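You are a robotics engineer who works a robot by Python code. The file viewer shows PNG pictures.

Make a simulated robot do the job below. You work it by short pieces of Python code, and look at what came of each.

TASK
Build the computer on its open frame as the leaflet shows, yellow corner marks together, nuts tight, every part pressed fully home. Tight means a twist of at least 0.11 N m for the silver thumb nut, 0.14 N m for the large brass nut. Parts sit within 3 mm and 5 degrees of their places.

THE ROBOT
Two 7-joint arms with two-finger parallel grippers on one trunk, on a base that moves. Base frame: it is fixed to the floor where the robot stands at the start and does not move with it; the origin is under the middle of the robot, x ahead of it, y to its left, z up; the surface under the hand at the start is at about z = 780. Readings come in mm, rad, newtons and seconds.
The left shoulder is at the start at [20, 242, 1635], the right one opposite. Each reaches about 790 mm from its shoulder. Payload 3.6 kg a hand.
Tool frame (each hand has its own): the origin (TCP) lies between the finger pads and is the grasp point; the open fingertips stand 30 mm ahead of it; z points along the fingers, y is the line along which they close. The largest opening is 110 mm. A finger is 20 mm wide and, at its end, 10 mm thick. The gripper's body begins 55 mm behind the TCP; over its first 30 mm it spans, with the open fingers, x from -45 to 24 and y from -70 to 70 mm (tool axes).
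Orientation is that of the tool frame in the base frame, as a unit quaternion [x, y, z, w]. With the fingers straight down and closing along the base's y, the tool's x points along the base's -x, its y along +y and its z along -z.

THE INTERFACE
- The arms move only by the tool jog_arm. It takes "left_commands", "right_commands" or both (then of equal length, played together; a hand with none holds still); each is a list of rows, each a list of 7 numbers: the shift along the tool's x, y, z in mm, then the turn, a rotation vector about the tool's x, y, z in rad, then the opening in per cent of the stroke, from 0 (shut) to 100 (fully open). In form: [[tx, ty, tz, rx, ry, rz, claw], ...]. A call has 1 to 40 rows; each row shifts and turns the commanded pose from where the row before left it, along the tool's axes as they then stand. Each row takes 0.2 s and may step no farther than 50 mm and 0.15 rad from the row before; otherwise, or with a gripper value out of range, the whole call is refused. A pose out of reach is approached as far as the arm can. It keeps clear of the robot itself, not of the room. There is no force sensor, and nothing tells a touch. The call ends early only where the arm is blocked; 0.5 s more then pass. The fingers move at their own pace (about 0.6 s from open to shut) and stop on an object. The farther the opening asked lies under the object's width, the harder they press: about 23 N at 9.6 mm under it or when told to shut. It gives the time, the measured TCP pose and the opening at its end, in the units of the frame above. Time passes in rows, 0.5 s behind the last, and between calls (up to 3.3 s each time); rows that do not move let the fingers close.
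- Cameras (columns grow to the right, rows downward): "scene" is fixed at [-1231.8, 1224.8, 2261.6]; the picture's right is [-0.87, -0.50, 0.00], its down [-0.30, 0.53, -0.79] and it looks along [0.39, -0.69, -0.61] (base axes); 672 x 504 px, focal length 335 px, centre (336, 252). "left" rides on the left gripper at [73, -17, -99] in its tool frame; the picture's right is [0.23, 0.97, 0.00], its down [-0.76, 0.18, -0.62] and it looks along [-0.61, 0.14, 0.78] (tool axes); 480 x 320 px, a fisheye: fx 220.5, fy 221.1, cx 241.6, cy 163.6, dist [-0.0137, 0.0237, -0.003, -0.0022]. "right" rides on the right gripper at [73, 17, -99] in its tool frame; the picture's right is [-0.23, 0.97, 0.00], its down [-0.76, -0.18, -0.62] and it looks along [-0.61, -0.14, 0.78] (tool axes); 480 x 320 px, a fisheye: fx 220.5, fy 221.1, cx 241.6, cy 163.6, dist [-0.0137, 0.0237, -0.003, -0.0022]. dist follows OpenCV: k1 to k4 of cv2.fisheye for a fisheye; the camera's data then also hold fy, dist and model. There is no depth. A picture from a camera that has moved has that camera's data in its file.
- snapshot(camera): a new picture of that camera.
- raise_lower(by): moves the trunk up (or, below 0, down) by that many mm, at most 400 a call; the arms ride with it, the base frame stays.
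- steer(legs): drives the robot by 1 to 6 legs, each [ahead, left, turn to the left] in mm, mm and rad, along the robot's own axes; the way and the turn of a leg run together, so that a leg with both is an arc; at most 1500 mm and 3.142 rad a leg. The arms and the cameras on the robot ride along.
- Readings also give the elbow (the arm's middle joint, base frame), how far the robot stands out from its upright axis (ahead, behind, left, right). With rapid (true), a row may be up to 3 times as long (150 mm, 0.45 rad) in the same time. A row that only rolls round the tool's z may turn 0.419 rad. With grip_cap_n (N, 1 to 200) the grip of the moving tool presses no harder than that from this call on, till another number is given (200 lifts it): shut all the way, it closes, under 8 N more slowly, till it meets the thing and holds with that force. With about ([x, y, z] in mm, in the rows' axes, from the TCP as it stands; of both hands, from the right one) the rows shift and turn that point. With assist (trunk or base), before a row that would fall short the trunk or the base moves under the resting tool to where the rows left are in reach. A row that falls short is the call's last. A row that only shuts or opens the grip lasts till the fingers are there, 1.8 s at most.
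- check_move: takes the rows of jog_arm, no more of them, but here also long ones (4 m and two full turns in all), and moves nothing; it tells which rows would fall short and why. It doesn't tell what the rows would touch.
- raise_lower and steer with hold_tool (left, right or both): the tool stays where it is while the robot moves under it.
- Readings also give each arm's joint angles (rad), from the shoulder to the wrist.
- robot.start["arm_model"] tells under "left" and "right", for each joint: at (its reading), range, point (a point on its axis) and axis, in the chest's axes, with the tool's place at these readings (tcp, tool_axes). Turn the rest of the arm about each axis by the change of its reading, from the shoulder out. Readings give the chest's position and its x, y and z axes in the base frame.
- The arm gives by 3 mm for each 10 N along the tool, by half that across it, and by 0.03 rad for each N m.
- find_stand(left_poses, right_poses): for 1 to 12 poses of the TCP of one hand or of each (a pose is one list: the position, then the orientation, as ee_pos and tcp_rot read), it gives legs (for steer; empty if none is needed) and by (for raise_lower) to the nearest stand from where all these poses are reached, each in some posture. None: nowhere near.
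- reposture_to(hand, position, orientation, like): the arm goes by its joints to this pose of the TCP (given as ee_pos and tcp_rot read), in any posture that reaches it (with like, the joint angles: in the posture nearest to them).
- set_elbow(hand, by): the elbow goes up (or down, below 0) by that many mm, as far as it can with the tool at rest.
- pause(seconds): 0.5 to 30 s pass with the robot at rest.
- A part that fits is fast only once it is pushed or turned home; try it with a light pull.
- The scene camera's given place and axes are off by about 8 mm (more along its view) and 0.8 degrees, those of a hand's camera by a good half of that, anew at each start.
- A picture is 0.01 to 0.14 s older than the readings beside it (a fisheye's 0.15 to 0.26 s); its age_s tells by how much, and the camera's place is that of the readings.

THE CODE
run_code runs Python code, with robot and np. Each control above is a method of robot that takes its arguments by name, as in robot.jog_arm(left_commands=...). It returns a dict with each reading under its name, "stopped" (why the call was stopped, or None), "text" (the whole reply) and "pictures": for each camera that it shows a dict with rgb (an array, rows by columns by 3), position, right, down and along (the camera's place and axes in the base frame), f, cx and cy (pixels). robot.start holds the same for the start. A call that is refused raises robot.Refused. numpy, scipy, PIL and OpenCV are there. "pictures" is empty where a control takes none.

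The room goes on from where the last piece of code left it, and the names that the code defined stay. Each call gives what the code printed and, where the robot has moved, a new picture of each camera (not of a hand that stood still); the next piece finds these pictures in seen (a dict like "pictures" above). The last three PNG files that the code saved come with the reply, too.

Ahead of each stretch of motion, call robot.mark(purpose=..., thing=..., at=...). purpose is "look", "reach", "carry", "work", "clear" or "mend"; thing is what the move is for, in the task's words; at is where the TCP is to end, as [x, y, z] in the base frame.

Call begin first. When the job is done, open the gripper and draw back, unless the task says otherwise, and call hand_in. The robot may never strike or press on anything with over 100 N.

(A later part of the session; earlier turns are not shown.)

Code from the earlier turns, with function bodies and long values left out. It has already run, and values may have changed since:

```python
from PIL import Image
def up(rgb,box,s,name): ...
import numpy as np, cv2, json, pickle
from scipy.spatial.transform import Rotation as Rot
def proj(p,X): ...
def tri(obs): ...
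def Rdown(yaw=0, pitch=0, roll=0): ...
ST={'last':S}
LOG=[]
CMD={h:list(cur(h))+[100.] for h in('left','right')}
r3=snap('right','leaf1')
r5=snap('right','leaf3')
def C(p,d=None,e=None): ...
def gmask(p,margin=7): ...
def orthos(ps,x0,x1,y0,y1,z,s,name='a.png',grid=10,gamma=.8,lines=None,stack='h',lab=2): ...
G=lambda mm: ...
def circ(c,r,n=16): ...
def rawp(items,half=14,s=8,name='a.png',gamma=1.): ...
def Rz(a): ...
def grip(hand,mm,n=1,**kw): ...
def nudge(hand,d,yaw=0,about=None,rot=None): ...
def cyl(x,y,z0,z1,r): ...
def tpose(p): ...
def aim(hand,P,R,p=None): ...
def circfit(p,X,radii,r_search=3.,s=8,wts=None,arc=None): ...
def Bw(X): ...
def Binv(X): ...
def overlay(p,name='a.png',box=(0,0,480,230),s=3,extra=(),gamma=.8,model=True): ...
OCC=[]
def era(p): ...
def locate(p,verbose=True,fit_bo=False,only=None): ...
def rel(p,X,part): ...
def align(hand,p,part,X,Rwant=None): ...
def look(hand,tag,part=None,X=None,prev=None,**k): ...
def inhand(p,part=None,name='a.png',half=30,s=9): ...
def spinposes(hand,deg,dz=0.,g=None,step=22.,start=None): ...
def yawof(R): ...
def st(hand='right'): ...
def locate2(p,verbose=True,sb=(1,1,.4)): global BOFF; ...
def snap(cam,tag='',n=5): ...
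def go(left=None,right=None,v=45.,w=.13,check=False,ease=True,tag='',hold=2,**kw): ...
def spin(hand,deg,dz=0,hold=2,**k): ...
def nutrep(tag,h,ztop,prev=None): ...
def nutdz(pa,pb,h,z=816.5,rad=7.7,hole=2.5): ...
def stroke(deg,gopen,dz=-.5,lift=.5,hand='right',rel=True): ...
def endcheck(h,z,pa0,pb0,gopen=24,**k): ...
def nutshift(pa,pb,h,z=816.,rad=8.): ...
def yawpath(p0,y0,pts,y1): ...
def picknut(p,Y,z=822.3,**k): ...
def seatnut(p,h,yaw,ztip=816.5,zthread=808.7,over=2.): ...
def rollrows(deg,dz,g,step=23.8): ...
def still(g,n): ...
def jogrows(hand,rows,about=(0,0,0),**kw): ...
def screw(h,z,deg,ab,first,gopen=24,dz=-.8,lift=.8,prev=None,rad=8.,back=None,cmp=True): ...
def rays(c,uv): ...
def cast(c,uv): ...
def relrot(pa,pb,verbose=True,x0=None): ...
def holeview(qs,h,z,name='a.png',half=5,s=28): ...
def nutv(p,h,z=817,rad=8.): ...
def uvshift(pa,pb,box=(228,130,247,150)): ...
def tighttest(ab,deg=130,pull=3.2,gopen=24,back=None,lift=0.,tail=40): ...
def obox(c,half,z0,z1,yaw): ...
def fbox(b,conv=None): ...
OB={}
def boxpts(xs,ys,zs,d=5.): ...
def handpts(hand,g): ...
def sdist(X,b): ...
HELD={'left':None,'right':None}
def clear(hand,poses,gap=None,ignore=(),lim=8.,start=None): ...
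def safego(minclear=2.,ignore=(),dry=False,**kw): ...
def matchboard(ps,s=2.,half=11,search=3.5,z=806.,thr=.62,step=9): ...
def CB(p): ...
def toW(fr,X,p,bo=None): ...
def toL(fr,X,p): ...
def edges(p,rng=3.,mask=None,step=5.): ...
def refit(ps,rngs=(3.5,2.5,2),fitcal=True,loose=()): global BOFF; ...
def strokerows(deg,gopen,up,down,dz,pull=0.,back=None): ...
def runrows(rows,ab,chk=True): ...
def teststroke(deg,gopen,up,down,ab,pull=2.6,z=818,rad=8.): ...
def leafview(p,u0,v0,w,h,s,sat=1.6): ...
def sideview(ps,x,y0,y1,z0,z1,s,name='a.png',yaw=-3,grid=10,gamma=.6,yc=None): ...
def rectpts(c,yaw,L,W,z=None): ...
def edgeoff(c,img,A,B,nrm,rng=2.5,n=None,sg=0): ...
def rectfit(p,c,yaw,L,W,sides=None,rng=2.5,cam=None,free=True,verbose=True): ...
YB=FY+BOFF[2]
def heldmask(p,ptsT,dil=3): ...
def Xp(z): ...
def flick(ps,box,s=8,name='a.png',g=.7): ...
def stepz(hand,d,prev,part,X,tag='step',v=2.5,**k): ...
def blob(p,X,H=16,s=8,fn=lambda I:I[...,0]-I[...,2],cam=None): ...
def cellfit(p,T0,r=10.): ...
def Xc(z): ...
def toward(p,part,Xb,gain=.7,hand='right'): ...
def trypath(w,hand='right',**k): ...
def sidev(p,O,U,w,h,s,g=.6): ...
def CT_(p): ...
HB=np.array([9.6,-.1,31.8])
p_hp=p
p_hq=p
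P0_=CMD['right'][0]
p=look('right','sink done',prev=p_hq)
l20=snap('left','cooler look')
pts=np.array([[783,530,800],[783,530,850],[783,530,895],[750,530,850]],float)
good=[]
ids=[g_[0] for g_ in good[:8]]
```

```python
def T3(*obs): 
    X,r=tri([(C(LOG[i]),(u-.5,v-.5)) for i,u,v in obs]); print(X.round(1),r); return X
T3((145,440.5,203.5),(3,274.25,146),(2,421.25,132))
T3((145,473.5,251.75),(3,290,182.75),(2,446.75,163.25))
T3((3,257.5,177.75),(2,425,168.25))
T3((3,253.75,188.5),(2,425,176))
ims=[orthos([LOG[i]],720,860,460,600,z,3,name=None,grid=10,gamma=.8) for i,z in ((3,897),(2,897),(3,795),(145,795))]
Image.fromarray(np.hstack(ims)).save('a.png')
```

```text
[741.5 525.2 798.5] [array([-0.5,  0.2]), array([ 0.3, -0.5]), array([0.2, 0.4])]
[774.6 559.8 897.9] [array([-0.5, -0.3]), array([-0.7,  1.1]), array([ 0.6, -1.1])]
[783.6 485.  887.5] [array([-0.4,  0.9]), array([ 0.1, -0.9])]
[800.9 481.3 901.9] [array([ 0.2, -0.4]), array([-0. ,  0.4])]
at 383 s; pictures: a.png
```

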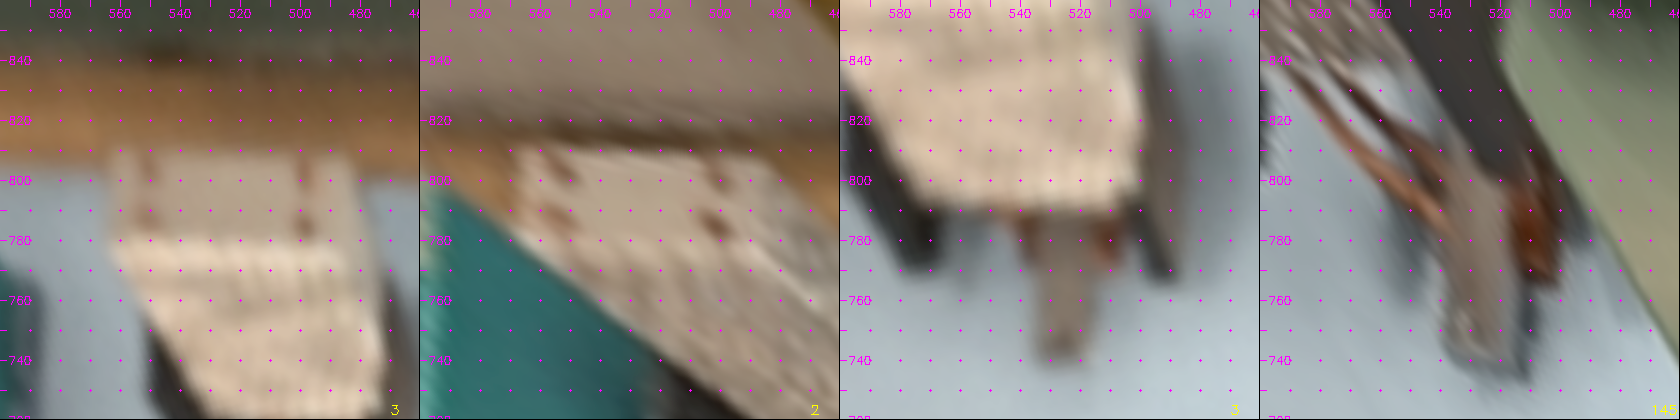

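```python
ids=[91,98,99,133,135]
for z in (797,800,803):
    print(z,[circfit(LOG[i],(778,-158,z),[10,2.5],4).round(1)[:2] for i in ids])
rawp([[(LOG[i],(778,-158,795),cyl(777.5,-159,787.8,799.8,10)) for i in ids],[(LOG[i],(778,-158,795),[]) for i in ids]],half=22,s=8,gamma=.8)
ims=[]
for i,xs in((76,0.5),(155,0.5),(155,92.5),(132,92.5),(145,.5),(85,.5)):
    q=LOG[i]; X=Bw(np.array([xs,14,0.])); cpos=C(q)['position']; d=X-cpos; d[2]=0; d/=np.linalg.norm(d); U=np.array([d[1],-d[0],0])
    ims.append(sidev(q,X-15*U+[0,0,848],U,30,48,9))
Image.fromarray(np.hstack(ims)).save('b.png')
```

```text
797 [array([ 776.1, -156. ]), array([ 775.3, -158.5]), array([ 775.6, -159.7]), array([ 777.5, -156. ]), array([ 778.2, -155.6])]
800 [array([ 775.3, -158.1]), array([ 774.2, -158.5]), array([ 774. , -159.6]), array([ 775.2, -158.6]), array([ 775.2, -158.7])]
803 [array([ 774.4, -160.2]), array([ 774.1, -159.5]), array([ 774. , -159.6]), array([ 774. , -161.8]), array([ 774. , -161.6])]
at 383 s; pictures: a.png, b.png
```

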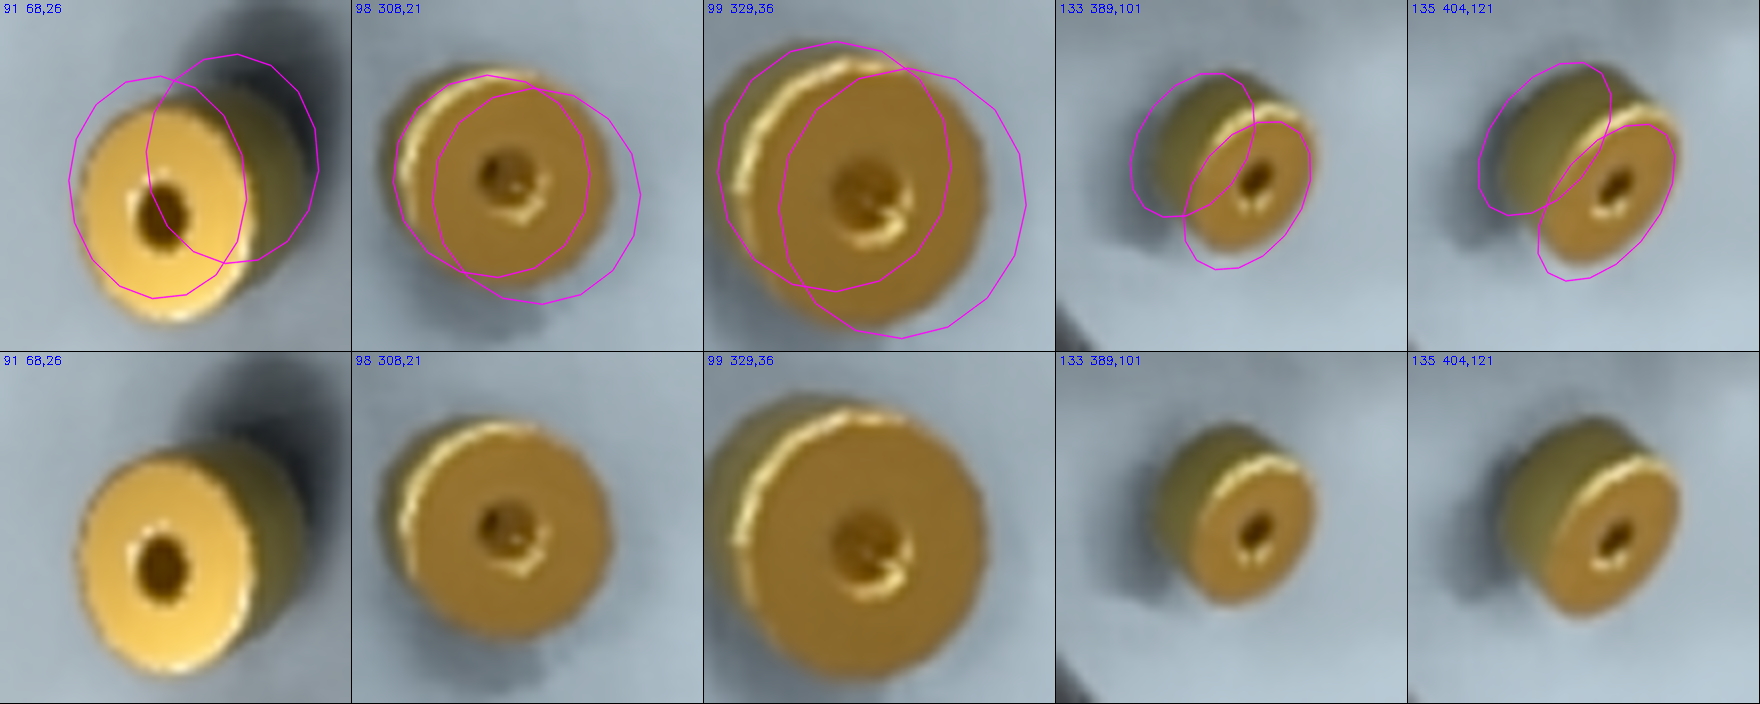

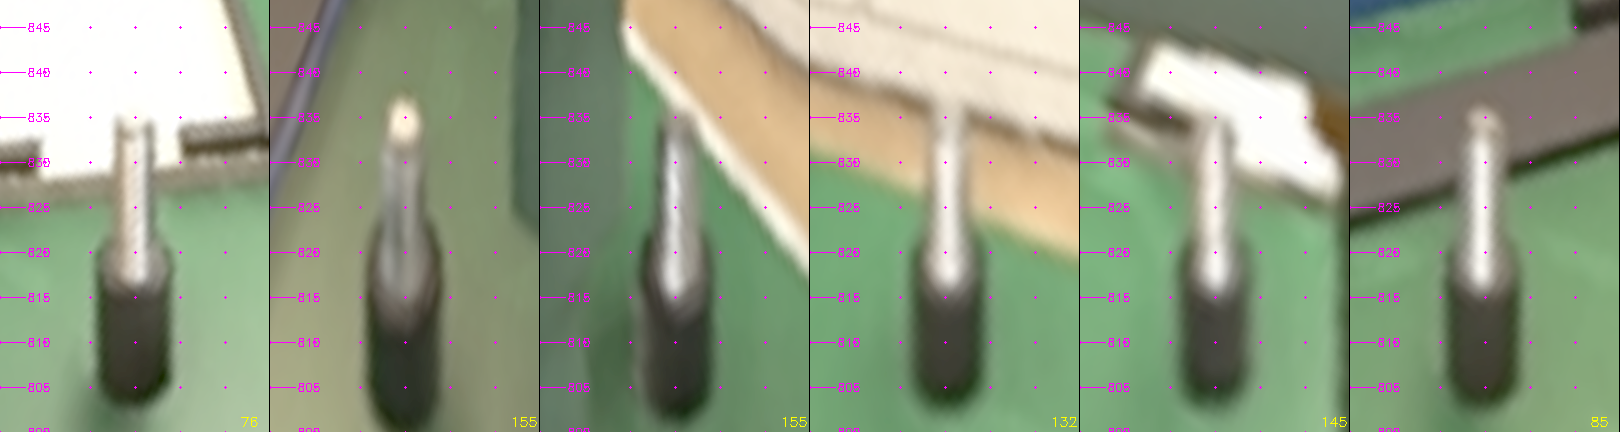

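```python
OB['cooler']=obox((788,523),(52,46),788,901,-3)
wl=[((670,580,950),Rdown(-2,13),G(106)),((762,523,942),Rdown(-3,12))]
wr=[((560,250,935),None,G(32)),((580,110,948),),((570,-40,935),),((500,-290,880),Rdown(70))]
safego(left=wl,right=wr,dry=True)
trypath(wl+[((788,523,915),),((788,523,888),)],'left',ignore=('cooler',))
```

```text
left clearance <8: none of 8 rows
right clearance <8: none of 19 rows
every row is in reach
left clearance <8: none of 9 rows
every row is in reach
at 383 s; pictures: scene
```

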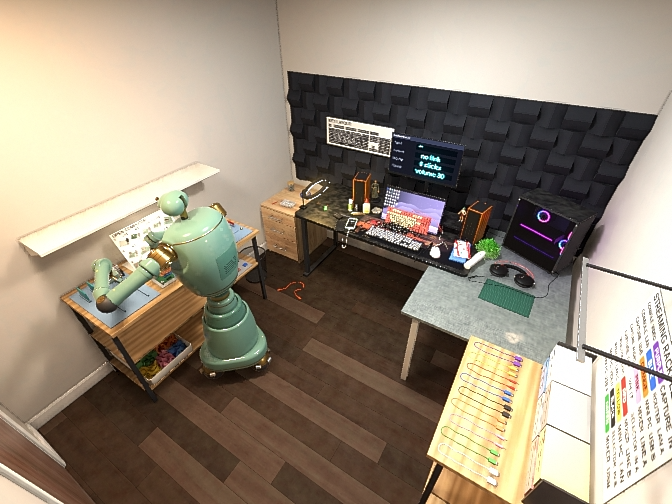

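```python
wr=[((560,260,935),None,G(32)),((600,120,950),Rdown(84,8))]
robot.mark(purpose='reach',thing='cooler',at=[788.,523.,888.])
if safego(left=wl,right=wr,minclear=7.9):
    st('left'); st(); l21=snap('left','cooler hover'); up(l21['rgb'],(120,0,360,240),5,'b.png')
    ims=[orthos([l21],700,860,450,600,z,4,name=None,grid=10,gamma=.8) for z in (899,799)]
    Image.fromarray(np.hstack(ims)).save('a.png')
```

```text
left clearance <8: none of 8 rows
right clearance <8: none of 8 rows
every row is in reach
left [762.5 521.7 941.2] yaw -3.1 c-m [-0.5  1.3  0.8] [ 0.01 -0.28  0.11] gap 105.8 q7 1.127 bow -0.1528 None
right [600.8 119.  952.7] yaw 84.0 c-m [-0.8  1.  -2.7] [-0.06 -0.33 -0.01] gap 32.7 q7 0.738 bow -0.1528 None
at 385 s; pictures: scene, right, left, b.png, a.png
```

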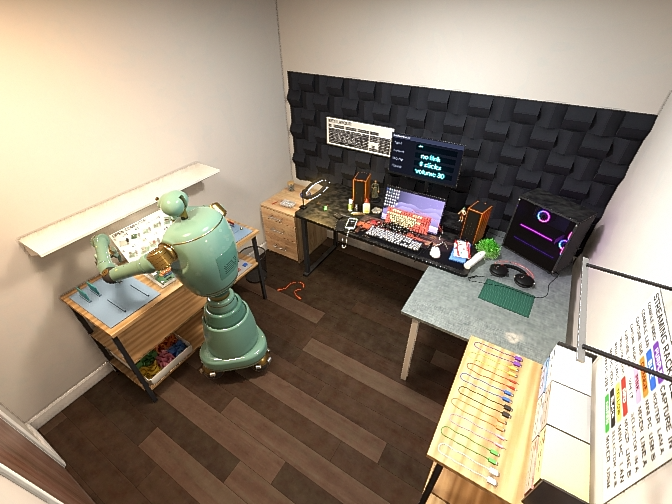

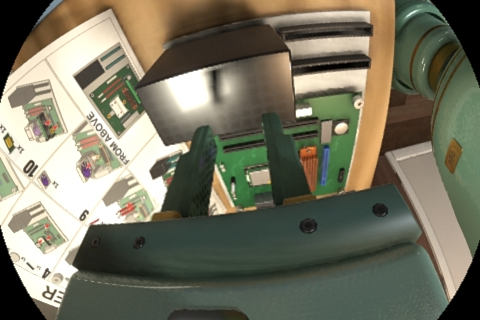

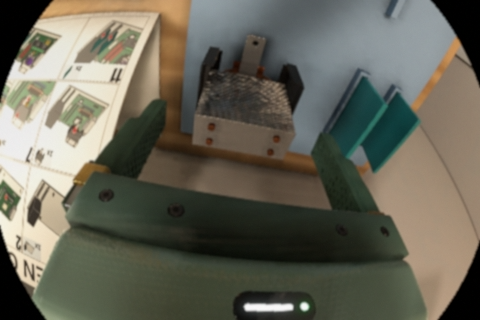

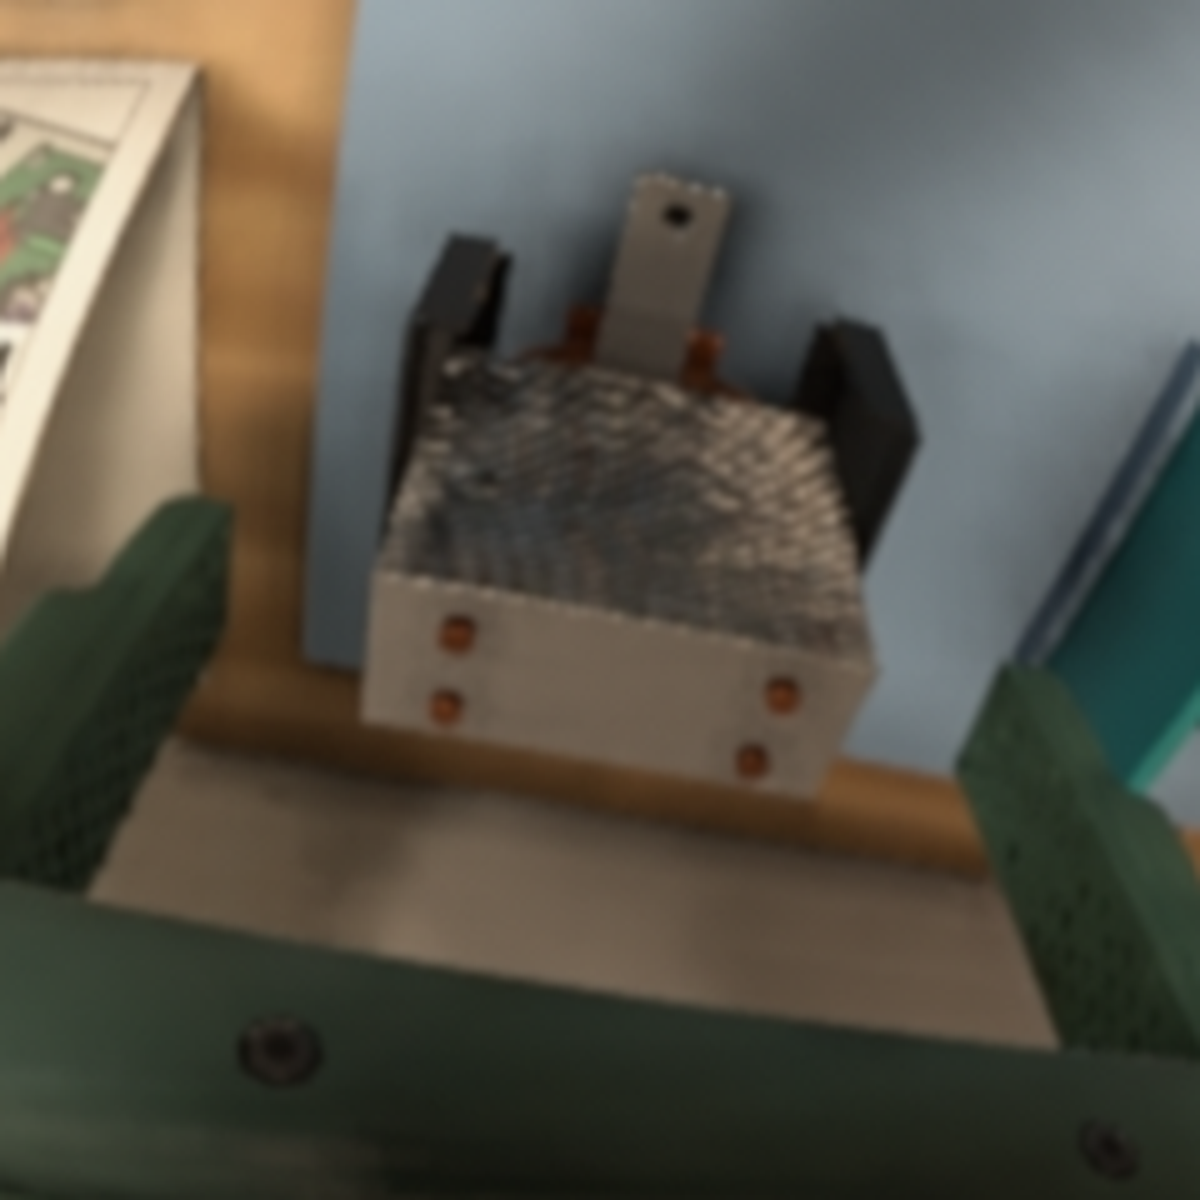

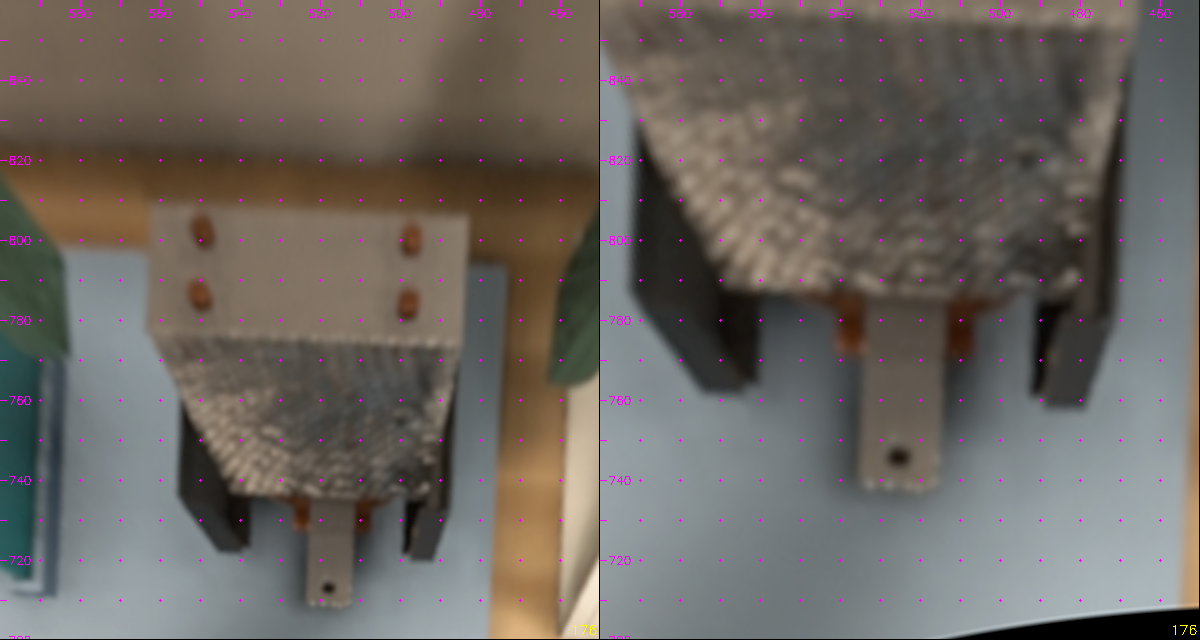

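```python
CS={'+x':[(-36,36)],'-x':[(-36,36)],'+y':[(-13,13)],'-y':[(-13,13)]}
c,yw,L_,W_=rectfit(l21,(793,523.6,897.8),-2.2,33.5,80,sides=CS)
a=aim('left',(c[0]+1,c[1],894),Rdown(yw,12),l21)
if safego(left=[(a[0]+[-6,0,32],a[1],G(102)),(a[0],)],v=16,ignore=('cooler',)):
    st('left'); p=snap('left','cooler low'); c2,yw2,L_,W_=rectfit(p,c,yw,L_,80,sides={'+x':[(-30,30)],'-x':[(-36,36)],'+y':[(-15,-6)],'-y':[(-15,-6)]}); P,R=tpose(p); print(P,(c2-P)@R,yw2-yawof(R))
    overlay(p,box=(120,0,370,240),s=4,model=False,extra=[rectpts(c2,yw2,L_,W_),circ(np.array([*(c2-46*Rz(yw2)[:,0])[:2],794.8]),2.6)]); l22=p
```

```text
rect 176 [792.32 523.46 897.8 ] yaw -2.53 L 33.35 W 80.23 med 0.1 n 76
left clearance <8: none of 7 rows
every row is in reach
left [792.2 523.7 894.3] yaw -2.3 c-m [ 1.   1.3 -0.4] [-0.18 -0.01 -0.04] gap 101.8 q7 0.923 bow -0.1528 None
rect 177 [790.47 522.03 897.8 ] yaw -2.33 L 32.54 W 82.99 med 0.11 n 57
[791.983 523.562 894.407] [ 0.697 -1.576 -3.631] 0.06622976801946834
at 387 s; pictures: scene, left, a.png
```

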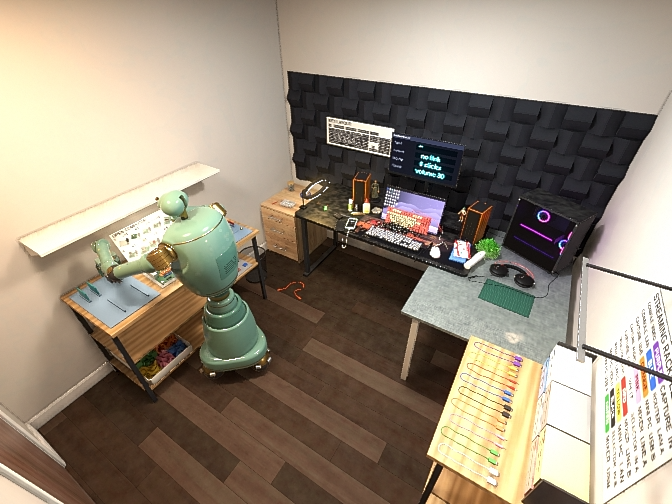

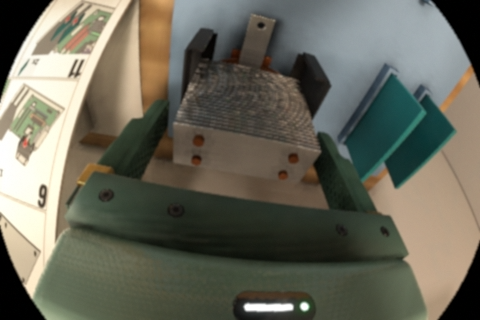

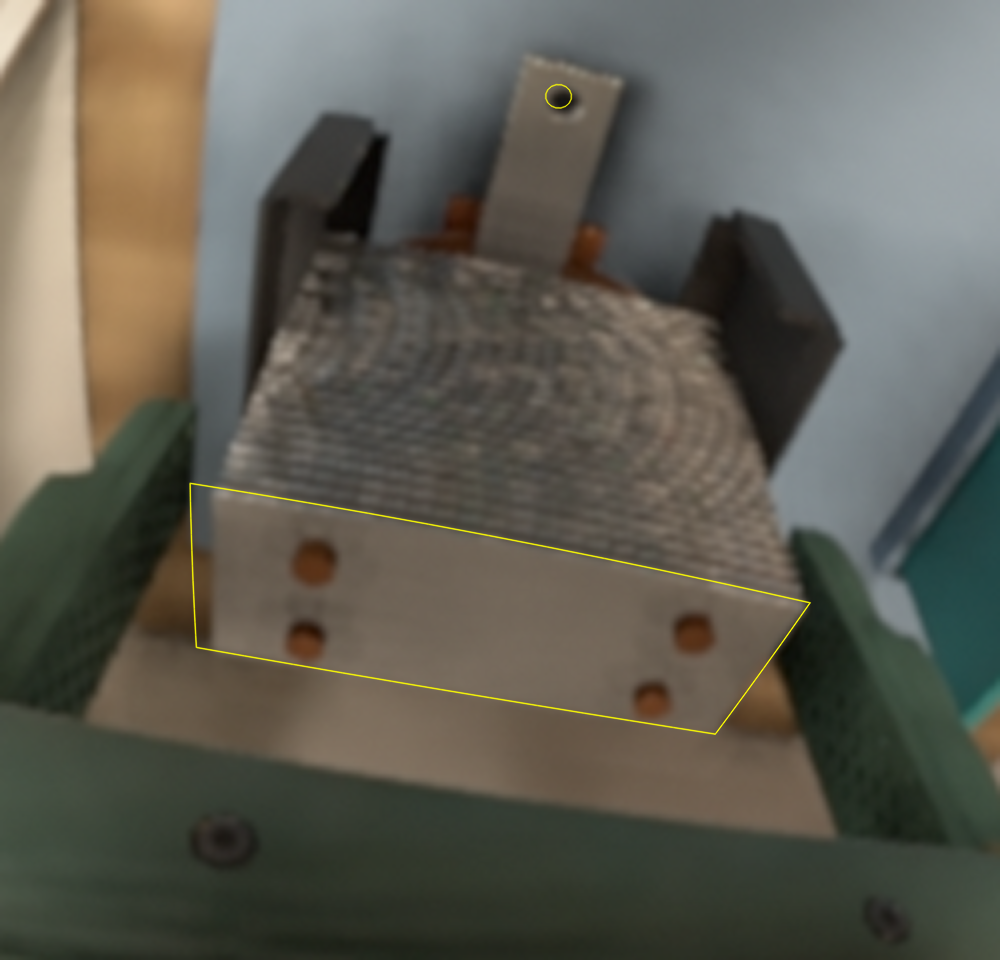

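```python
grip('left',0,n=3); st('left')
l23=snap('left','cooler grip')
robot.mark(purpose='carry',thing='cooler',at=[622.,304.,921.])
go(left=[nudge('left',[-8,0,40])],v=18); st('left')
l24=snap('left','cooler lift')
flick([l23,l24],(160,0,350,200),4.5 if False else 4,g=.7)
P,R=tpose(l23); print(P)
orthos([l23],725,785,485,565,794.8,10,name='b.png',grid=5,gamma=.7)
```

```text
left [791.9 523.8 894.6] yaw -2.5 c-m [ 1.3  1.2 -0.7] [-0.18  0.22  0.07] gap 80.0 q7 0.927 bow -0.1529 None
left [785.2 524.6 934.3] yaw -2.4 c-m [-0.   0.4 -0.4] [-0.19 -0.01  0.07] gap 79.9 q7 1.033 bow -0.153 None
[791.818 523.687 894.809]
at 389 s; pictures: scene, left, a.png, b.png
```

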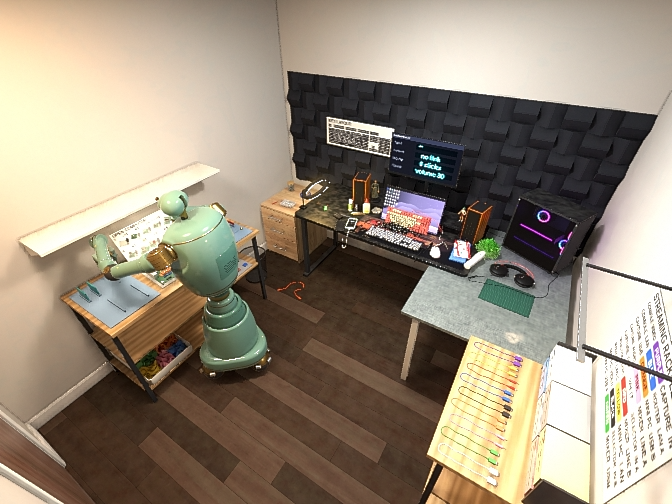

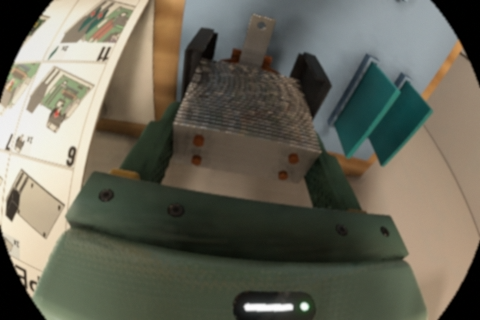

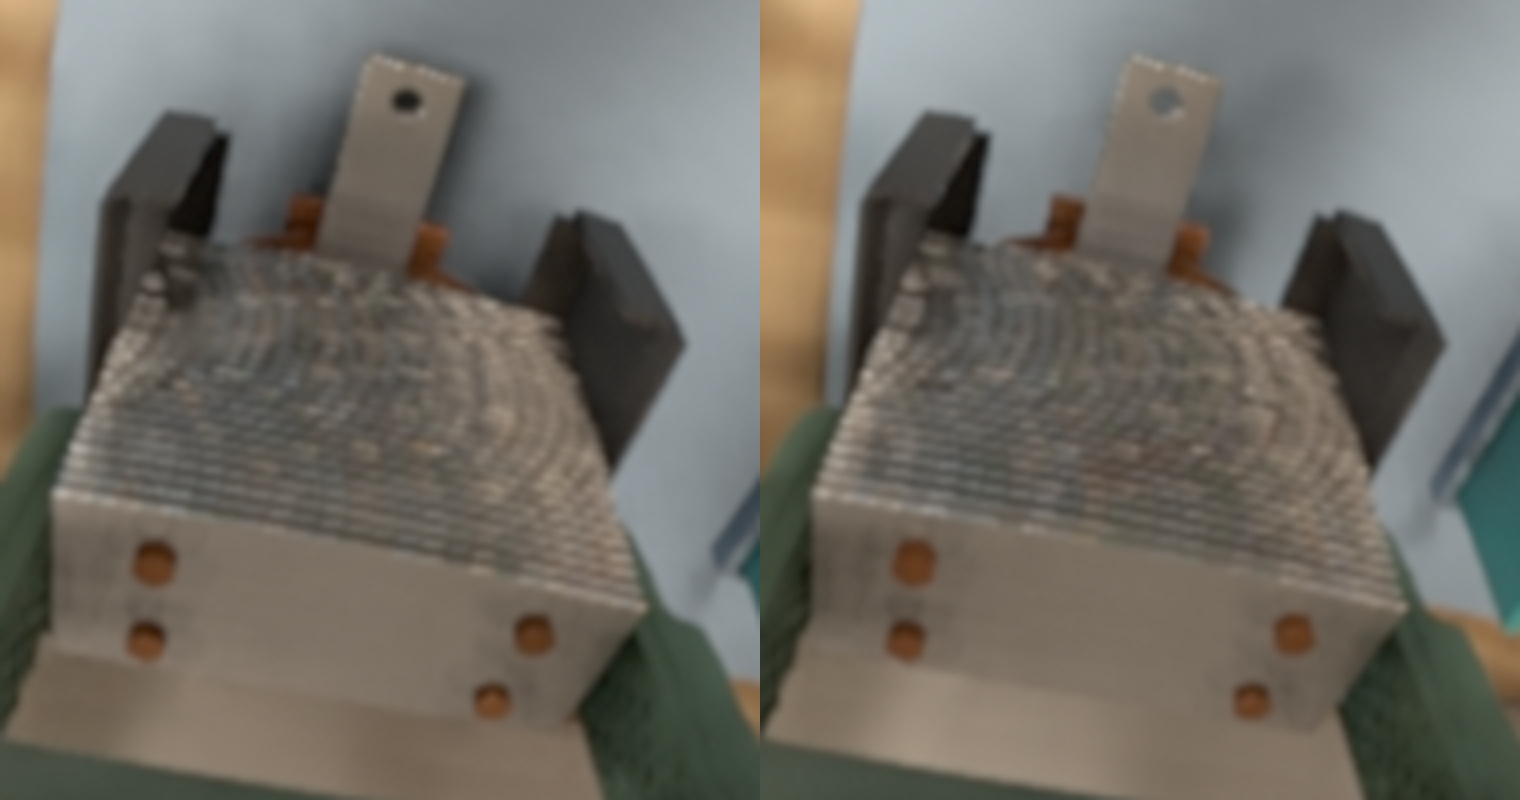

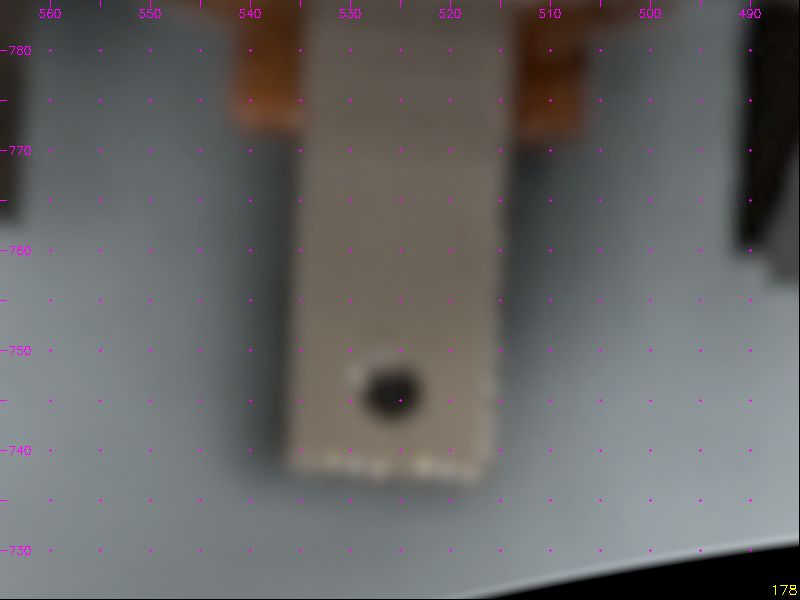

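```python
P,R=tpose(l23); Rc=Rz(-2.4); h1=np.array([746.1,526.,794.8]); cc0=h1+46*Rc[:,0]; cc0[2]=787.8
def CT2(X): return (np.array(X,float)@Rc.T+cc0-P)@R     # cooler frame -> tool
KH=[CT2([-46,0,7]),CT2([46,0,7])]; KB=CT2([0,0,0]); KR=R.T@Rc
KBOX=[boxpts((-17,17),(-40,40),(30,113),6),boxpts((-35,17),(-47,47),(18,66),6),boxpts((-54,54),(-10,10),(4,7),5),boxpts((-20,20),(-30,30),(0,18),6)]
HELD['left']=np.vstack([CT2(b) for b in KBOX]); KM=[CT2(b) for b in KBOX]; OB.pop('cooler',None)
Rt=Rz(YB)@KR.T; T=Bw(np.array([46.5,14,841.]))-Rt@KB; print(T,yawof(Rt))
w=[((735,510,968),),((670,440,975),Rt),((*(T[:2]+[2,12]),972),),((*(T[:2]+[.3,.5]),T[2]),)]
if safego(left=w,v=38,minclear=5):
    st('left'); p=snap('left','cooler over'); p['mask']=np.any([heldmask(p,m) for m in KM],0); locate(p); P,R=tpose(p); print([Binv(P+R@h) for h in KH],np.degrees(Rot.from_matrix(Rz(-YB)@R@KR).as_rotvec()))
    def stud(x): return [Bw(L) for L in cyl(x,14,807,819,4)+cyl(x,14,819,835,2)]
    overlay(p,box=(80,0,420,230),s=4,extra=stud(.5)); l25=p
    q=snap('right','obs'); up(q['rgb'],(190,120,350,220),9,'b.png'); r_obs=q
```

```text
[621.736 303.577 948.009] -6.429047984062131
left clearance <8: none of 11 rows
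every row is in reach
left [620.3 302.1 946.4] yaw -6.5 c-m [1.7 2.  1.6] [-0.02 -0.08  0.06] gap 79.9 q7 1.979 bow -0.1526 None
loc 180 n 132 med 0.23 e [ 1.27 -0.37  0.99] [-0.03 -0.12  0.07] sd [0.46 0.24 0.22]
[array([  0.378,  12.65 , 848.285]), array([ 92.378,  12.637, 848.394])] [-0.051 -0.068 -0.008]
at 392 s; pictures: scene, left, a.png, b.png
```

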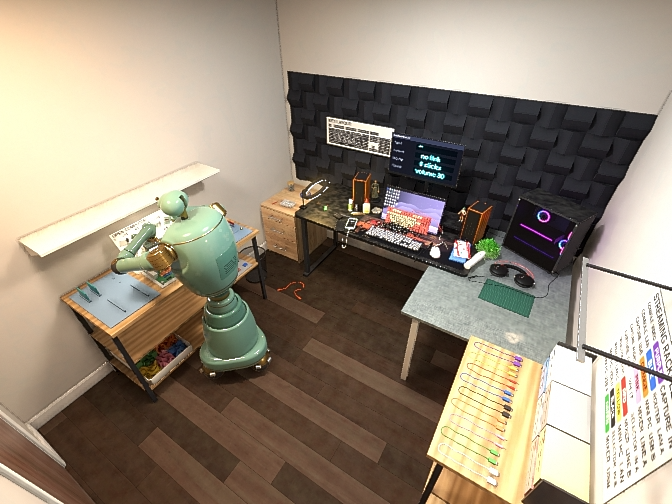

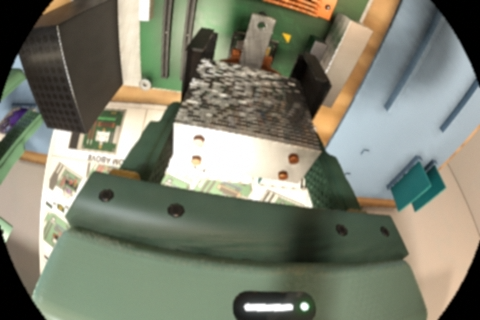

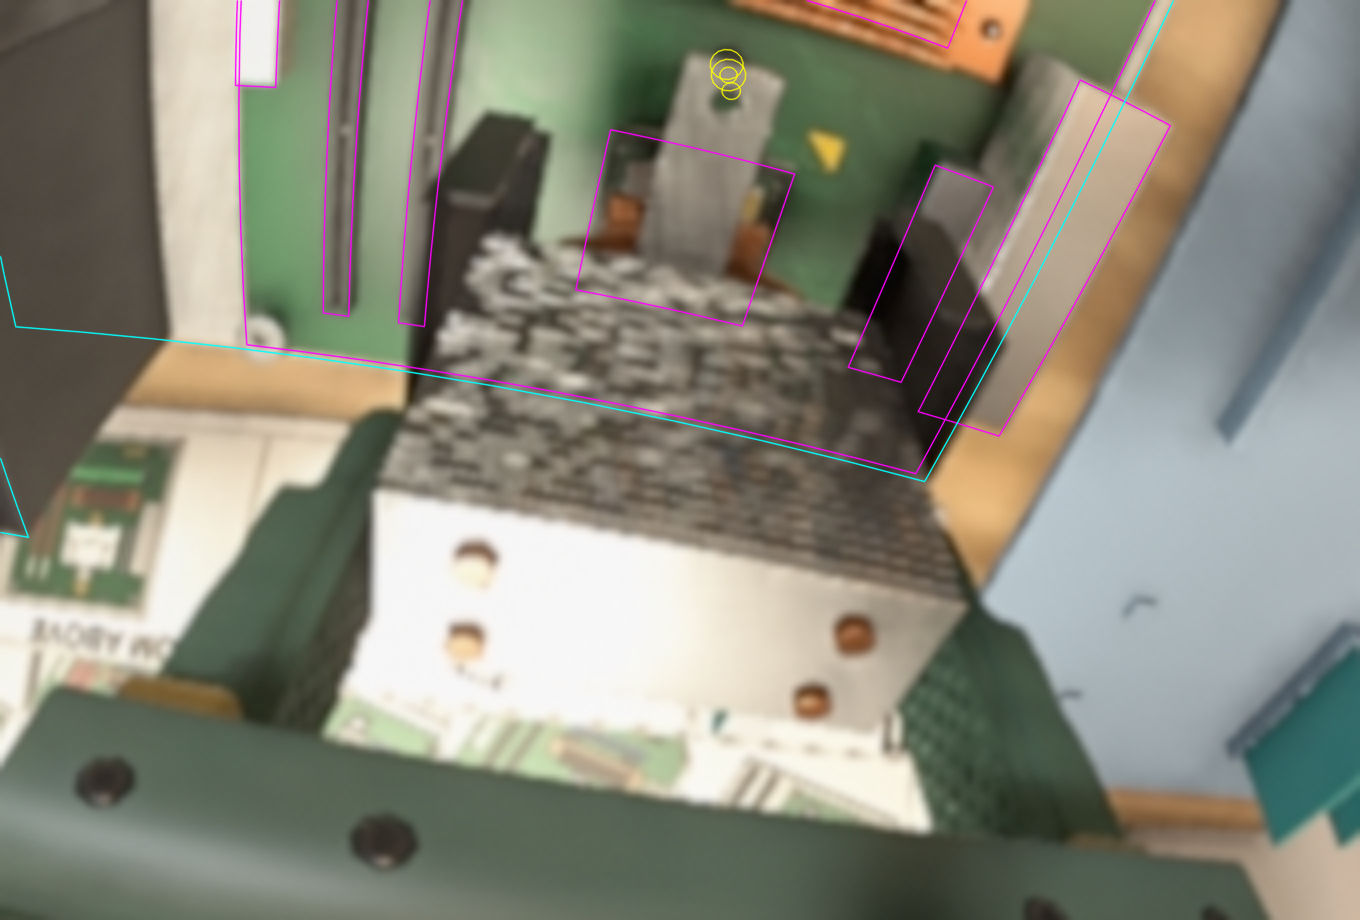

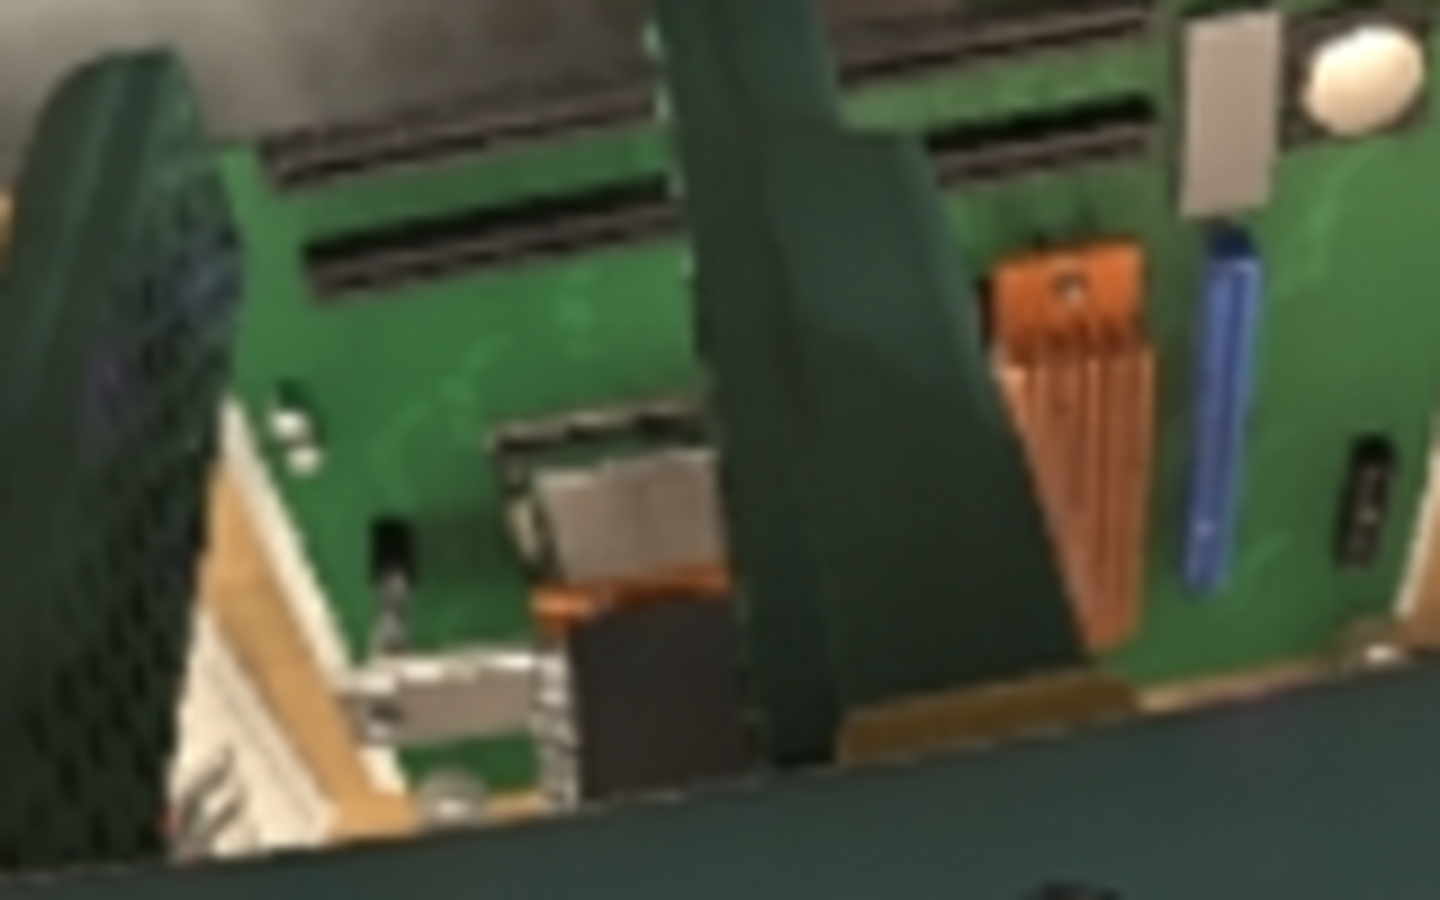

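```python
KC=(KH[0]+KH[1])/2
p=stepz('left',toward(l25,KC,(46.5,14,839.5),gain=.85),l25,KC,None,v=4); P,R=tpose(p); print([Binv(P+R@h) for h in KH]); l26=p
q=snap('right','obs'); q['mask']=np.zeros((320,480),bool); q['mask'][182:,225:300]=True; locate(q)
hl=[circ(P+R@h,3) for h in KH]
rawp([[(p,Bw(np.array([.5,14,837])),stud(.5)+hl[:1]),(p,Bw(np.array([.5,14,837])),[])],[(q,Bw(np.array([92.5,14,832])),stud(92.5)+hl[1:]),(q,Bw(np.array([92.5,14,832])),[])]],half=18,s=12)
```

```text
182 part [ 46.39  14.69 840.96] cmd-true [ 0.6  0.7 -1.8] read z 938.6 bow -0.1528 gap 79.9
[array([  0.386,  14.739, 840.925]), array([ 92.386,  14.634, 840.995])]
loc 183 n 386 med 0.2 e [ 0.69  0.16 -0.01] [ 0.14  0.12 -0.01] sd [0.19 0.22 0.21]
at 393 s; pictures: scene, left, a.png
```

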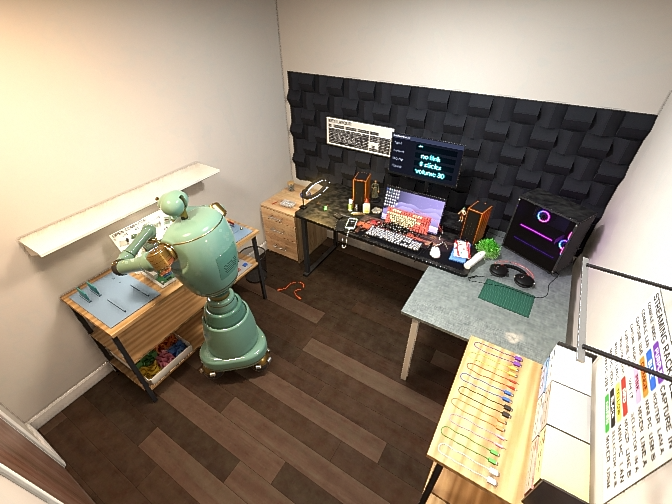

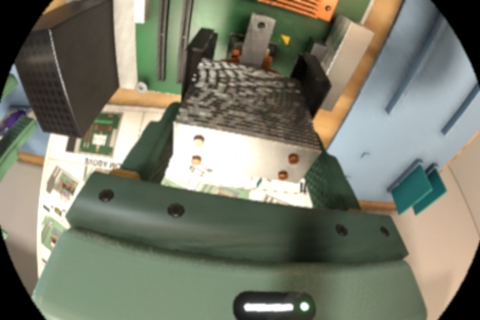

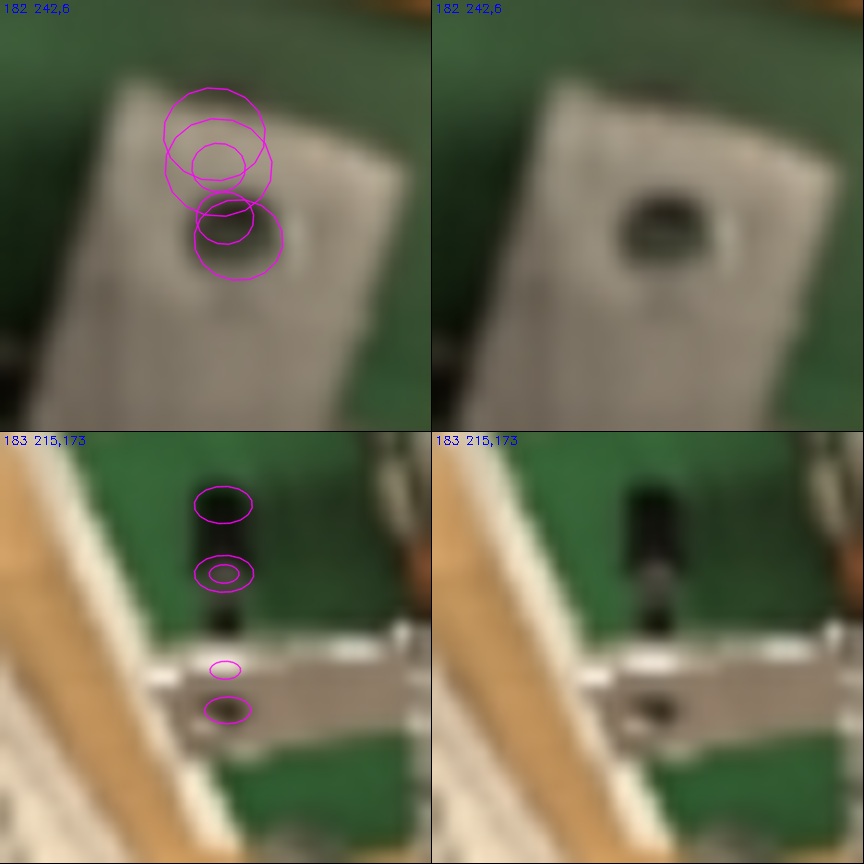

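```python
go(left=[nudge('left',[0,-.45,-1.5])],v=3,ease=False,hold=0)
p=stepz('left',[0,0,-7],l26,KC,None,v=3); P,R=tpose(p); z=Binv(P+R@KC)[2]
if z<834:
    p=stepz('left',[0,0,823-z],p,KC,None,v=4)
    robot.mark(purpose='work',thing='cooler',at=[622.,304.,921.])
    p=stepz('left',[0,0,-3],p,KC,None,v=2.5)
l27=p; P,R=tpose(p); q=snap('right','obs'); q['e']=LOG[183]['e']; hl=[circ(P+R@h,3) for h in KH]
rawp([[(p,Bw(np.array([.5,14,827])),stud(.5)+hl[:1]),(p,Bw(np.array([.5,14,827])),[])],[(q,Bw(np.array([92.5,14,825])),stud(92.5)+hl[1:]),(q,Bw(np.array([92.5,14,825])),[])]],half=18,s=12)
```

```text
184 part [ 46.48  15.48 833.04] cmd-true [ 0.4 -0.4 -2.4] read z 930.4 bow -0.1528 gap 79.9
185 part [ 46.86  15.46 823.67] cmd-true [ 0.2 -0.4 -3.1] read z 921.5 bow -0.1524 gap 79.9
186 part [ 46.68  15.38 822.47] cmd-true [ 0.2 -0.4 -4.9] read z 921.4 bow -0.1518 gap 79.9
at 396 s; pictures: scene, left, a.png
```

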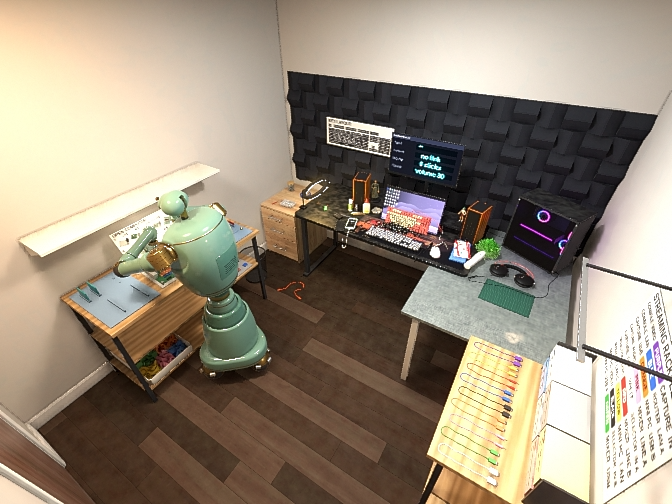

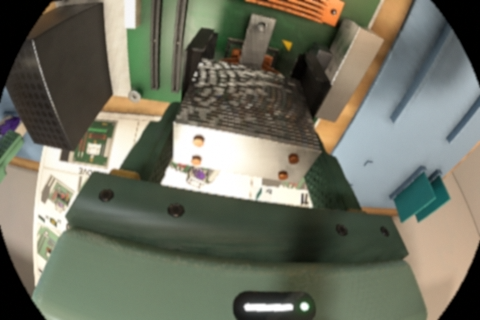

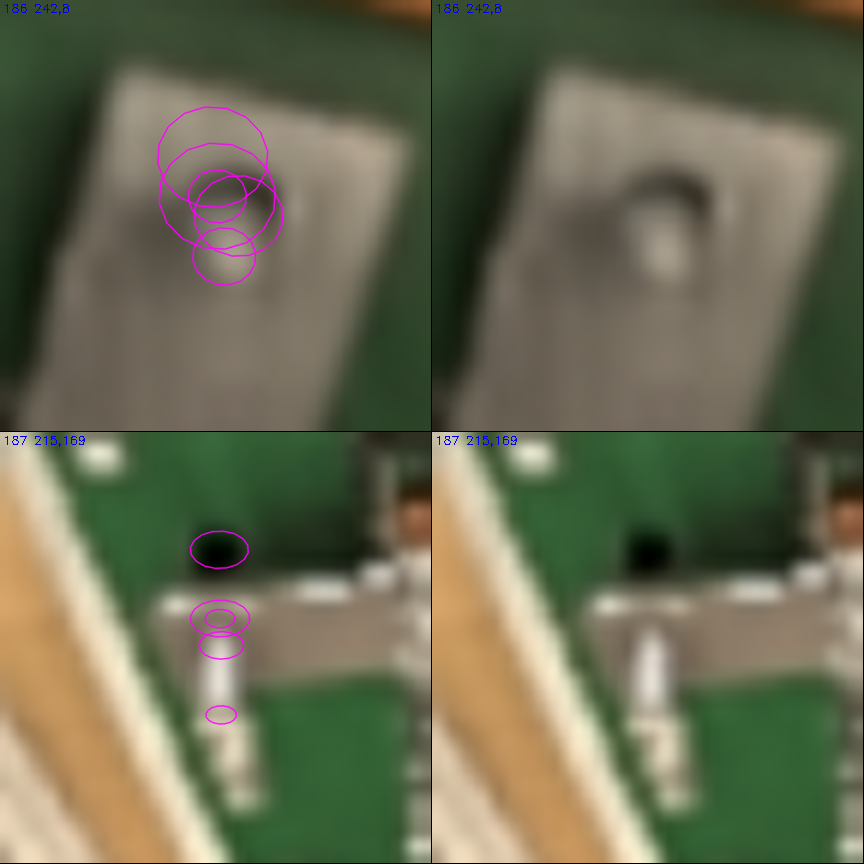

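```python
p=stepz('left',[-.15,-1.2,1.2],l27,KC,None,v=2.5)
p=stepz('left',[0,0,-5.5],p,KC,None,v=2.5); l28=p
P,R=tpose(p); q=snap('right','obs'); q['e']=LOG[183]['e']; hl=[circ(P+R@h,3) for h in KH]
rawp([[(p,Bw(np.array([.5,14,827])),stud(.5)+hl[:1]),(p,Bw(np.array([.5,14,827])),[])],[(q,Bw(np.array([92.5,14,825])),stud(92.5)+hl[1:]),(q,Bw(np.array([92.5,14,825])),[])]],half=18,s=12)
```

```text
188 part [ 46.62  15.3  822.59] cmd-true [ 0.2 -1.3 -3.8] read z 921.6 bow -0.1523 gap 79.9
189 part [ 46.92  15.35 822.4 ] cmd-true [ 0.1 -1.4 -9.1] read z 921.5 bow -0.1515 gap 79.9
at 397 s; pictures: scene, a.png
```

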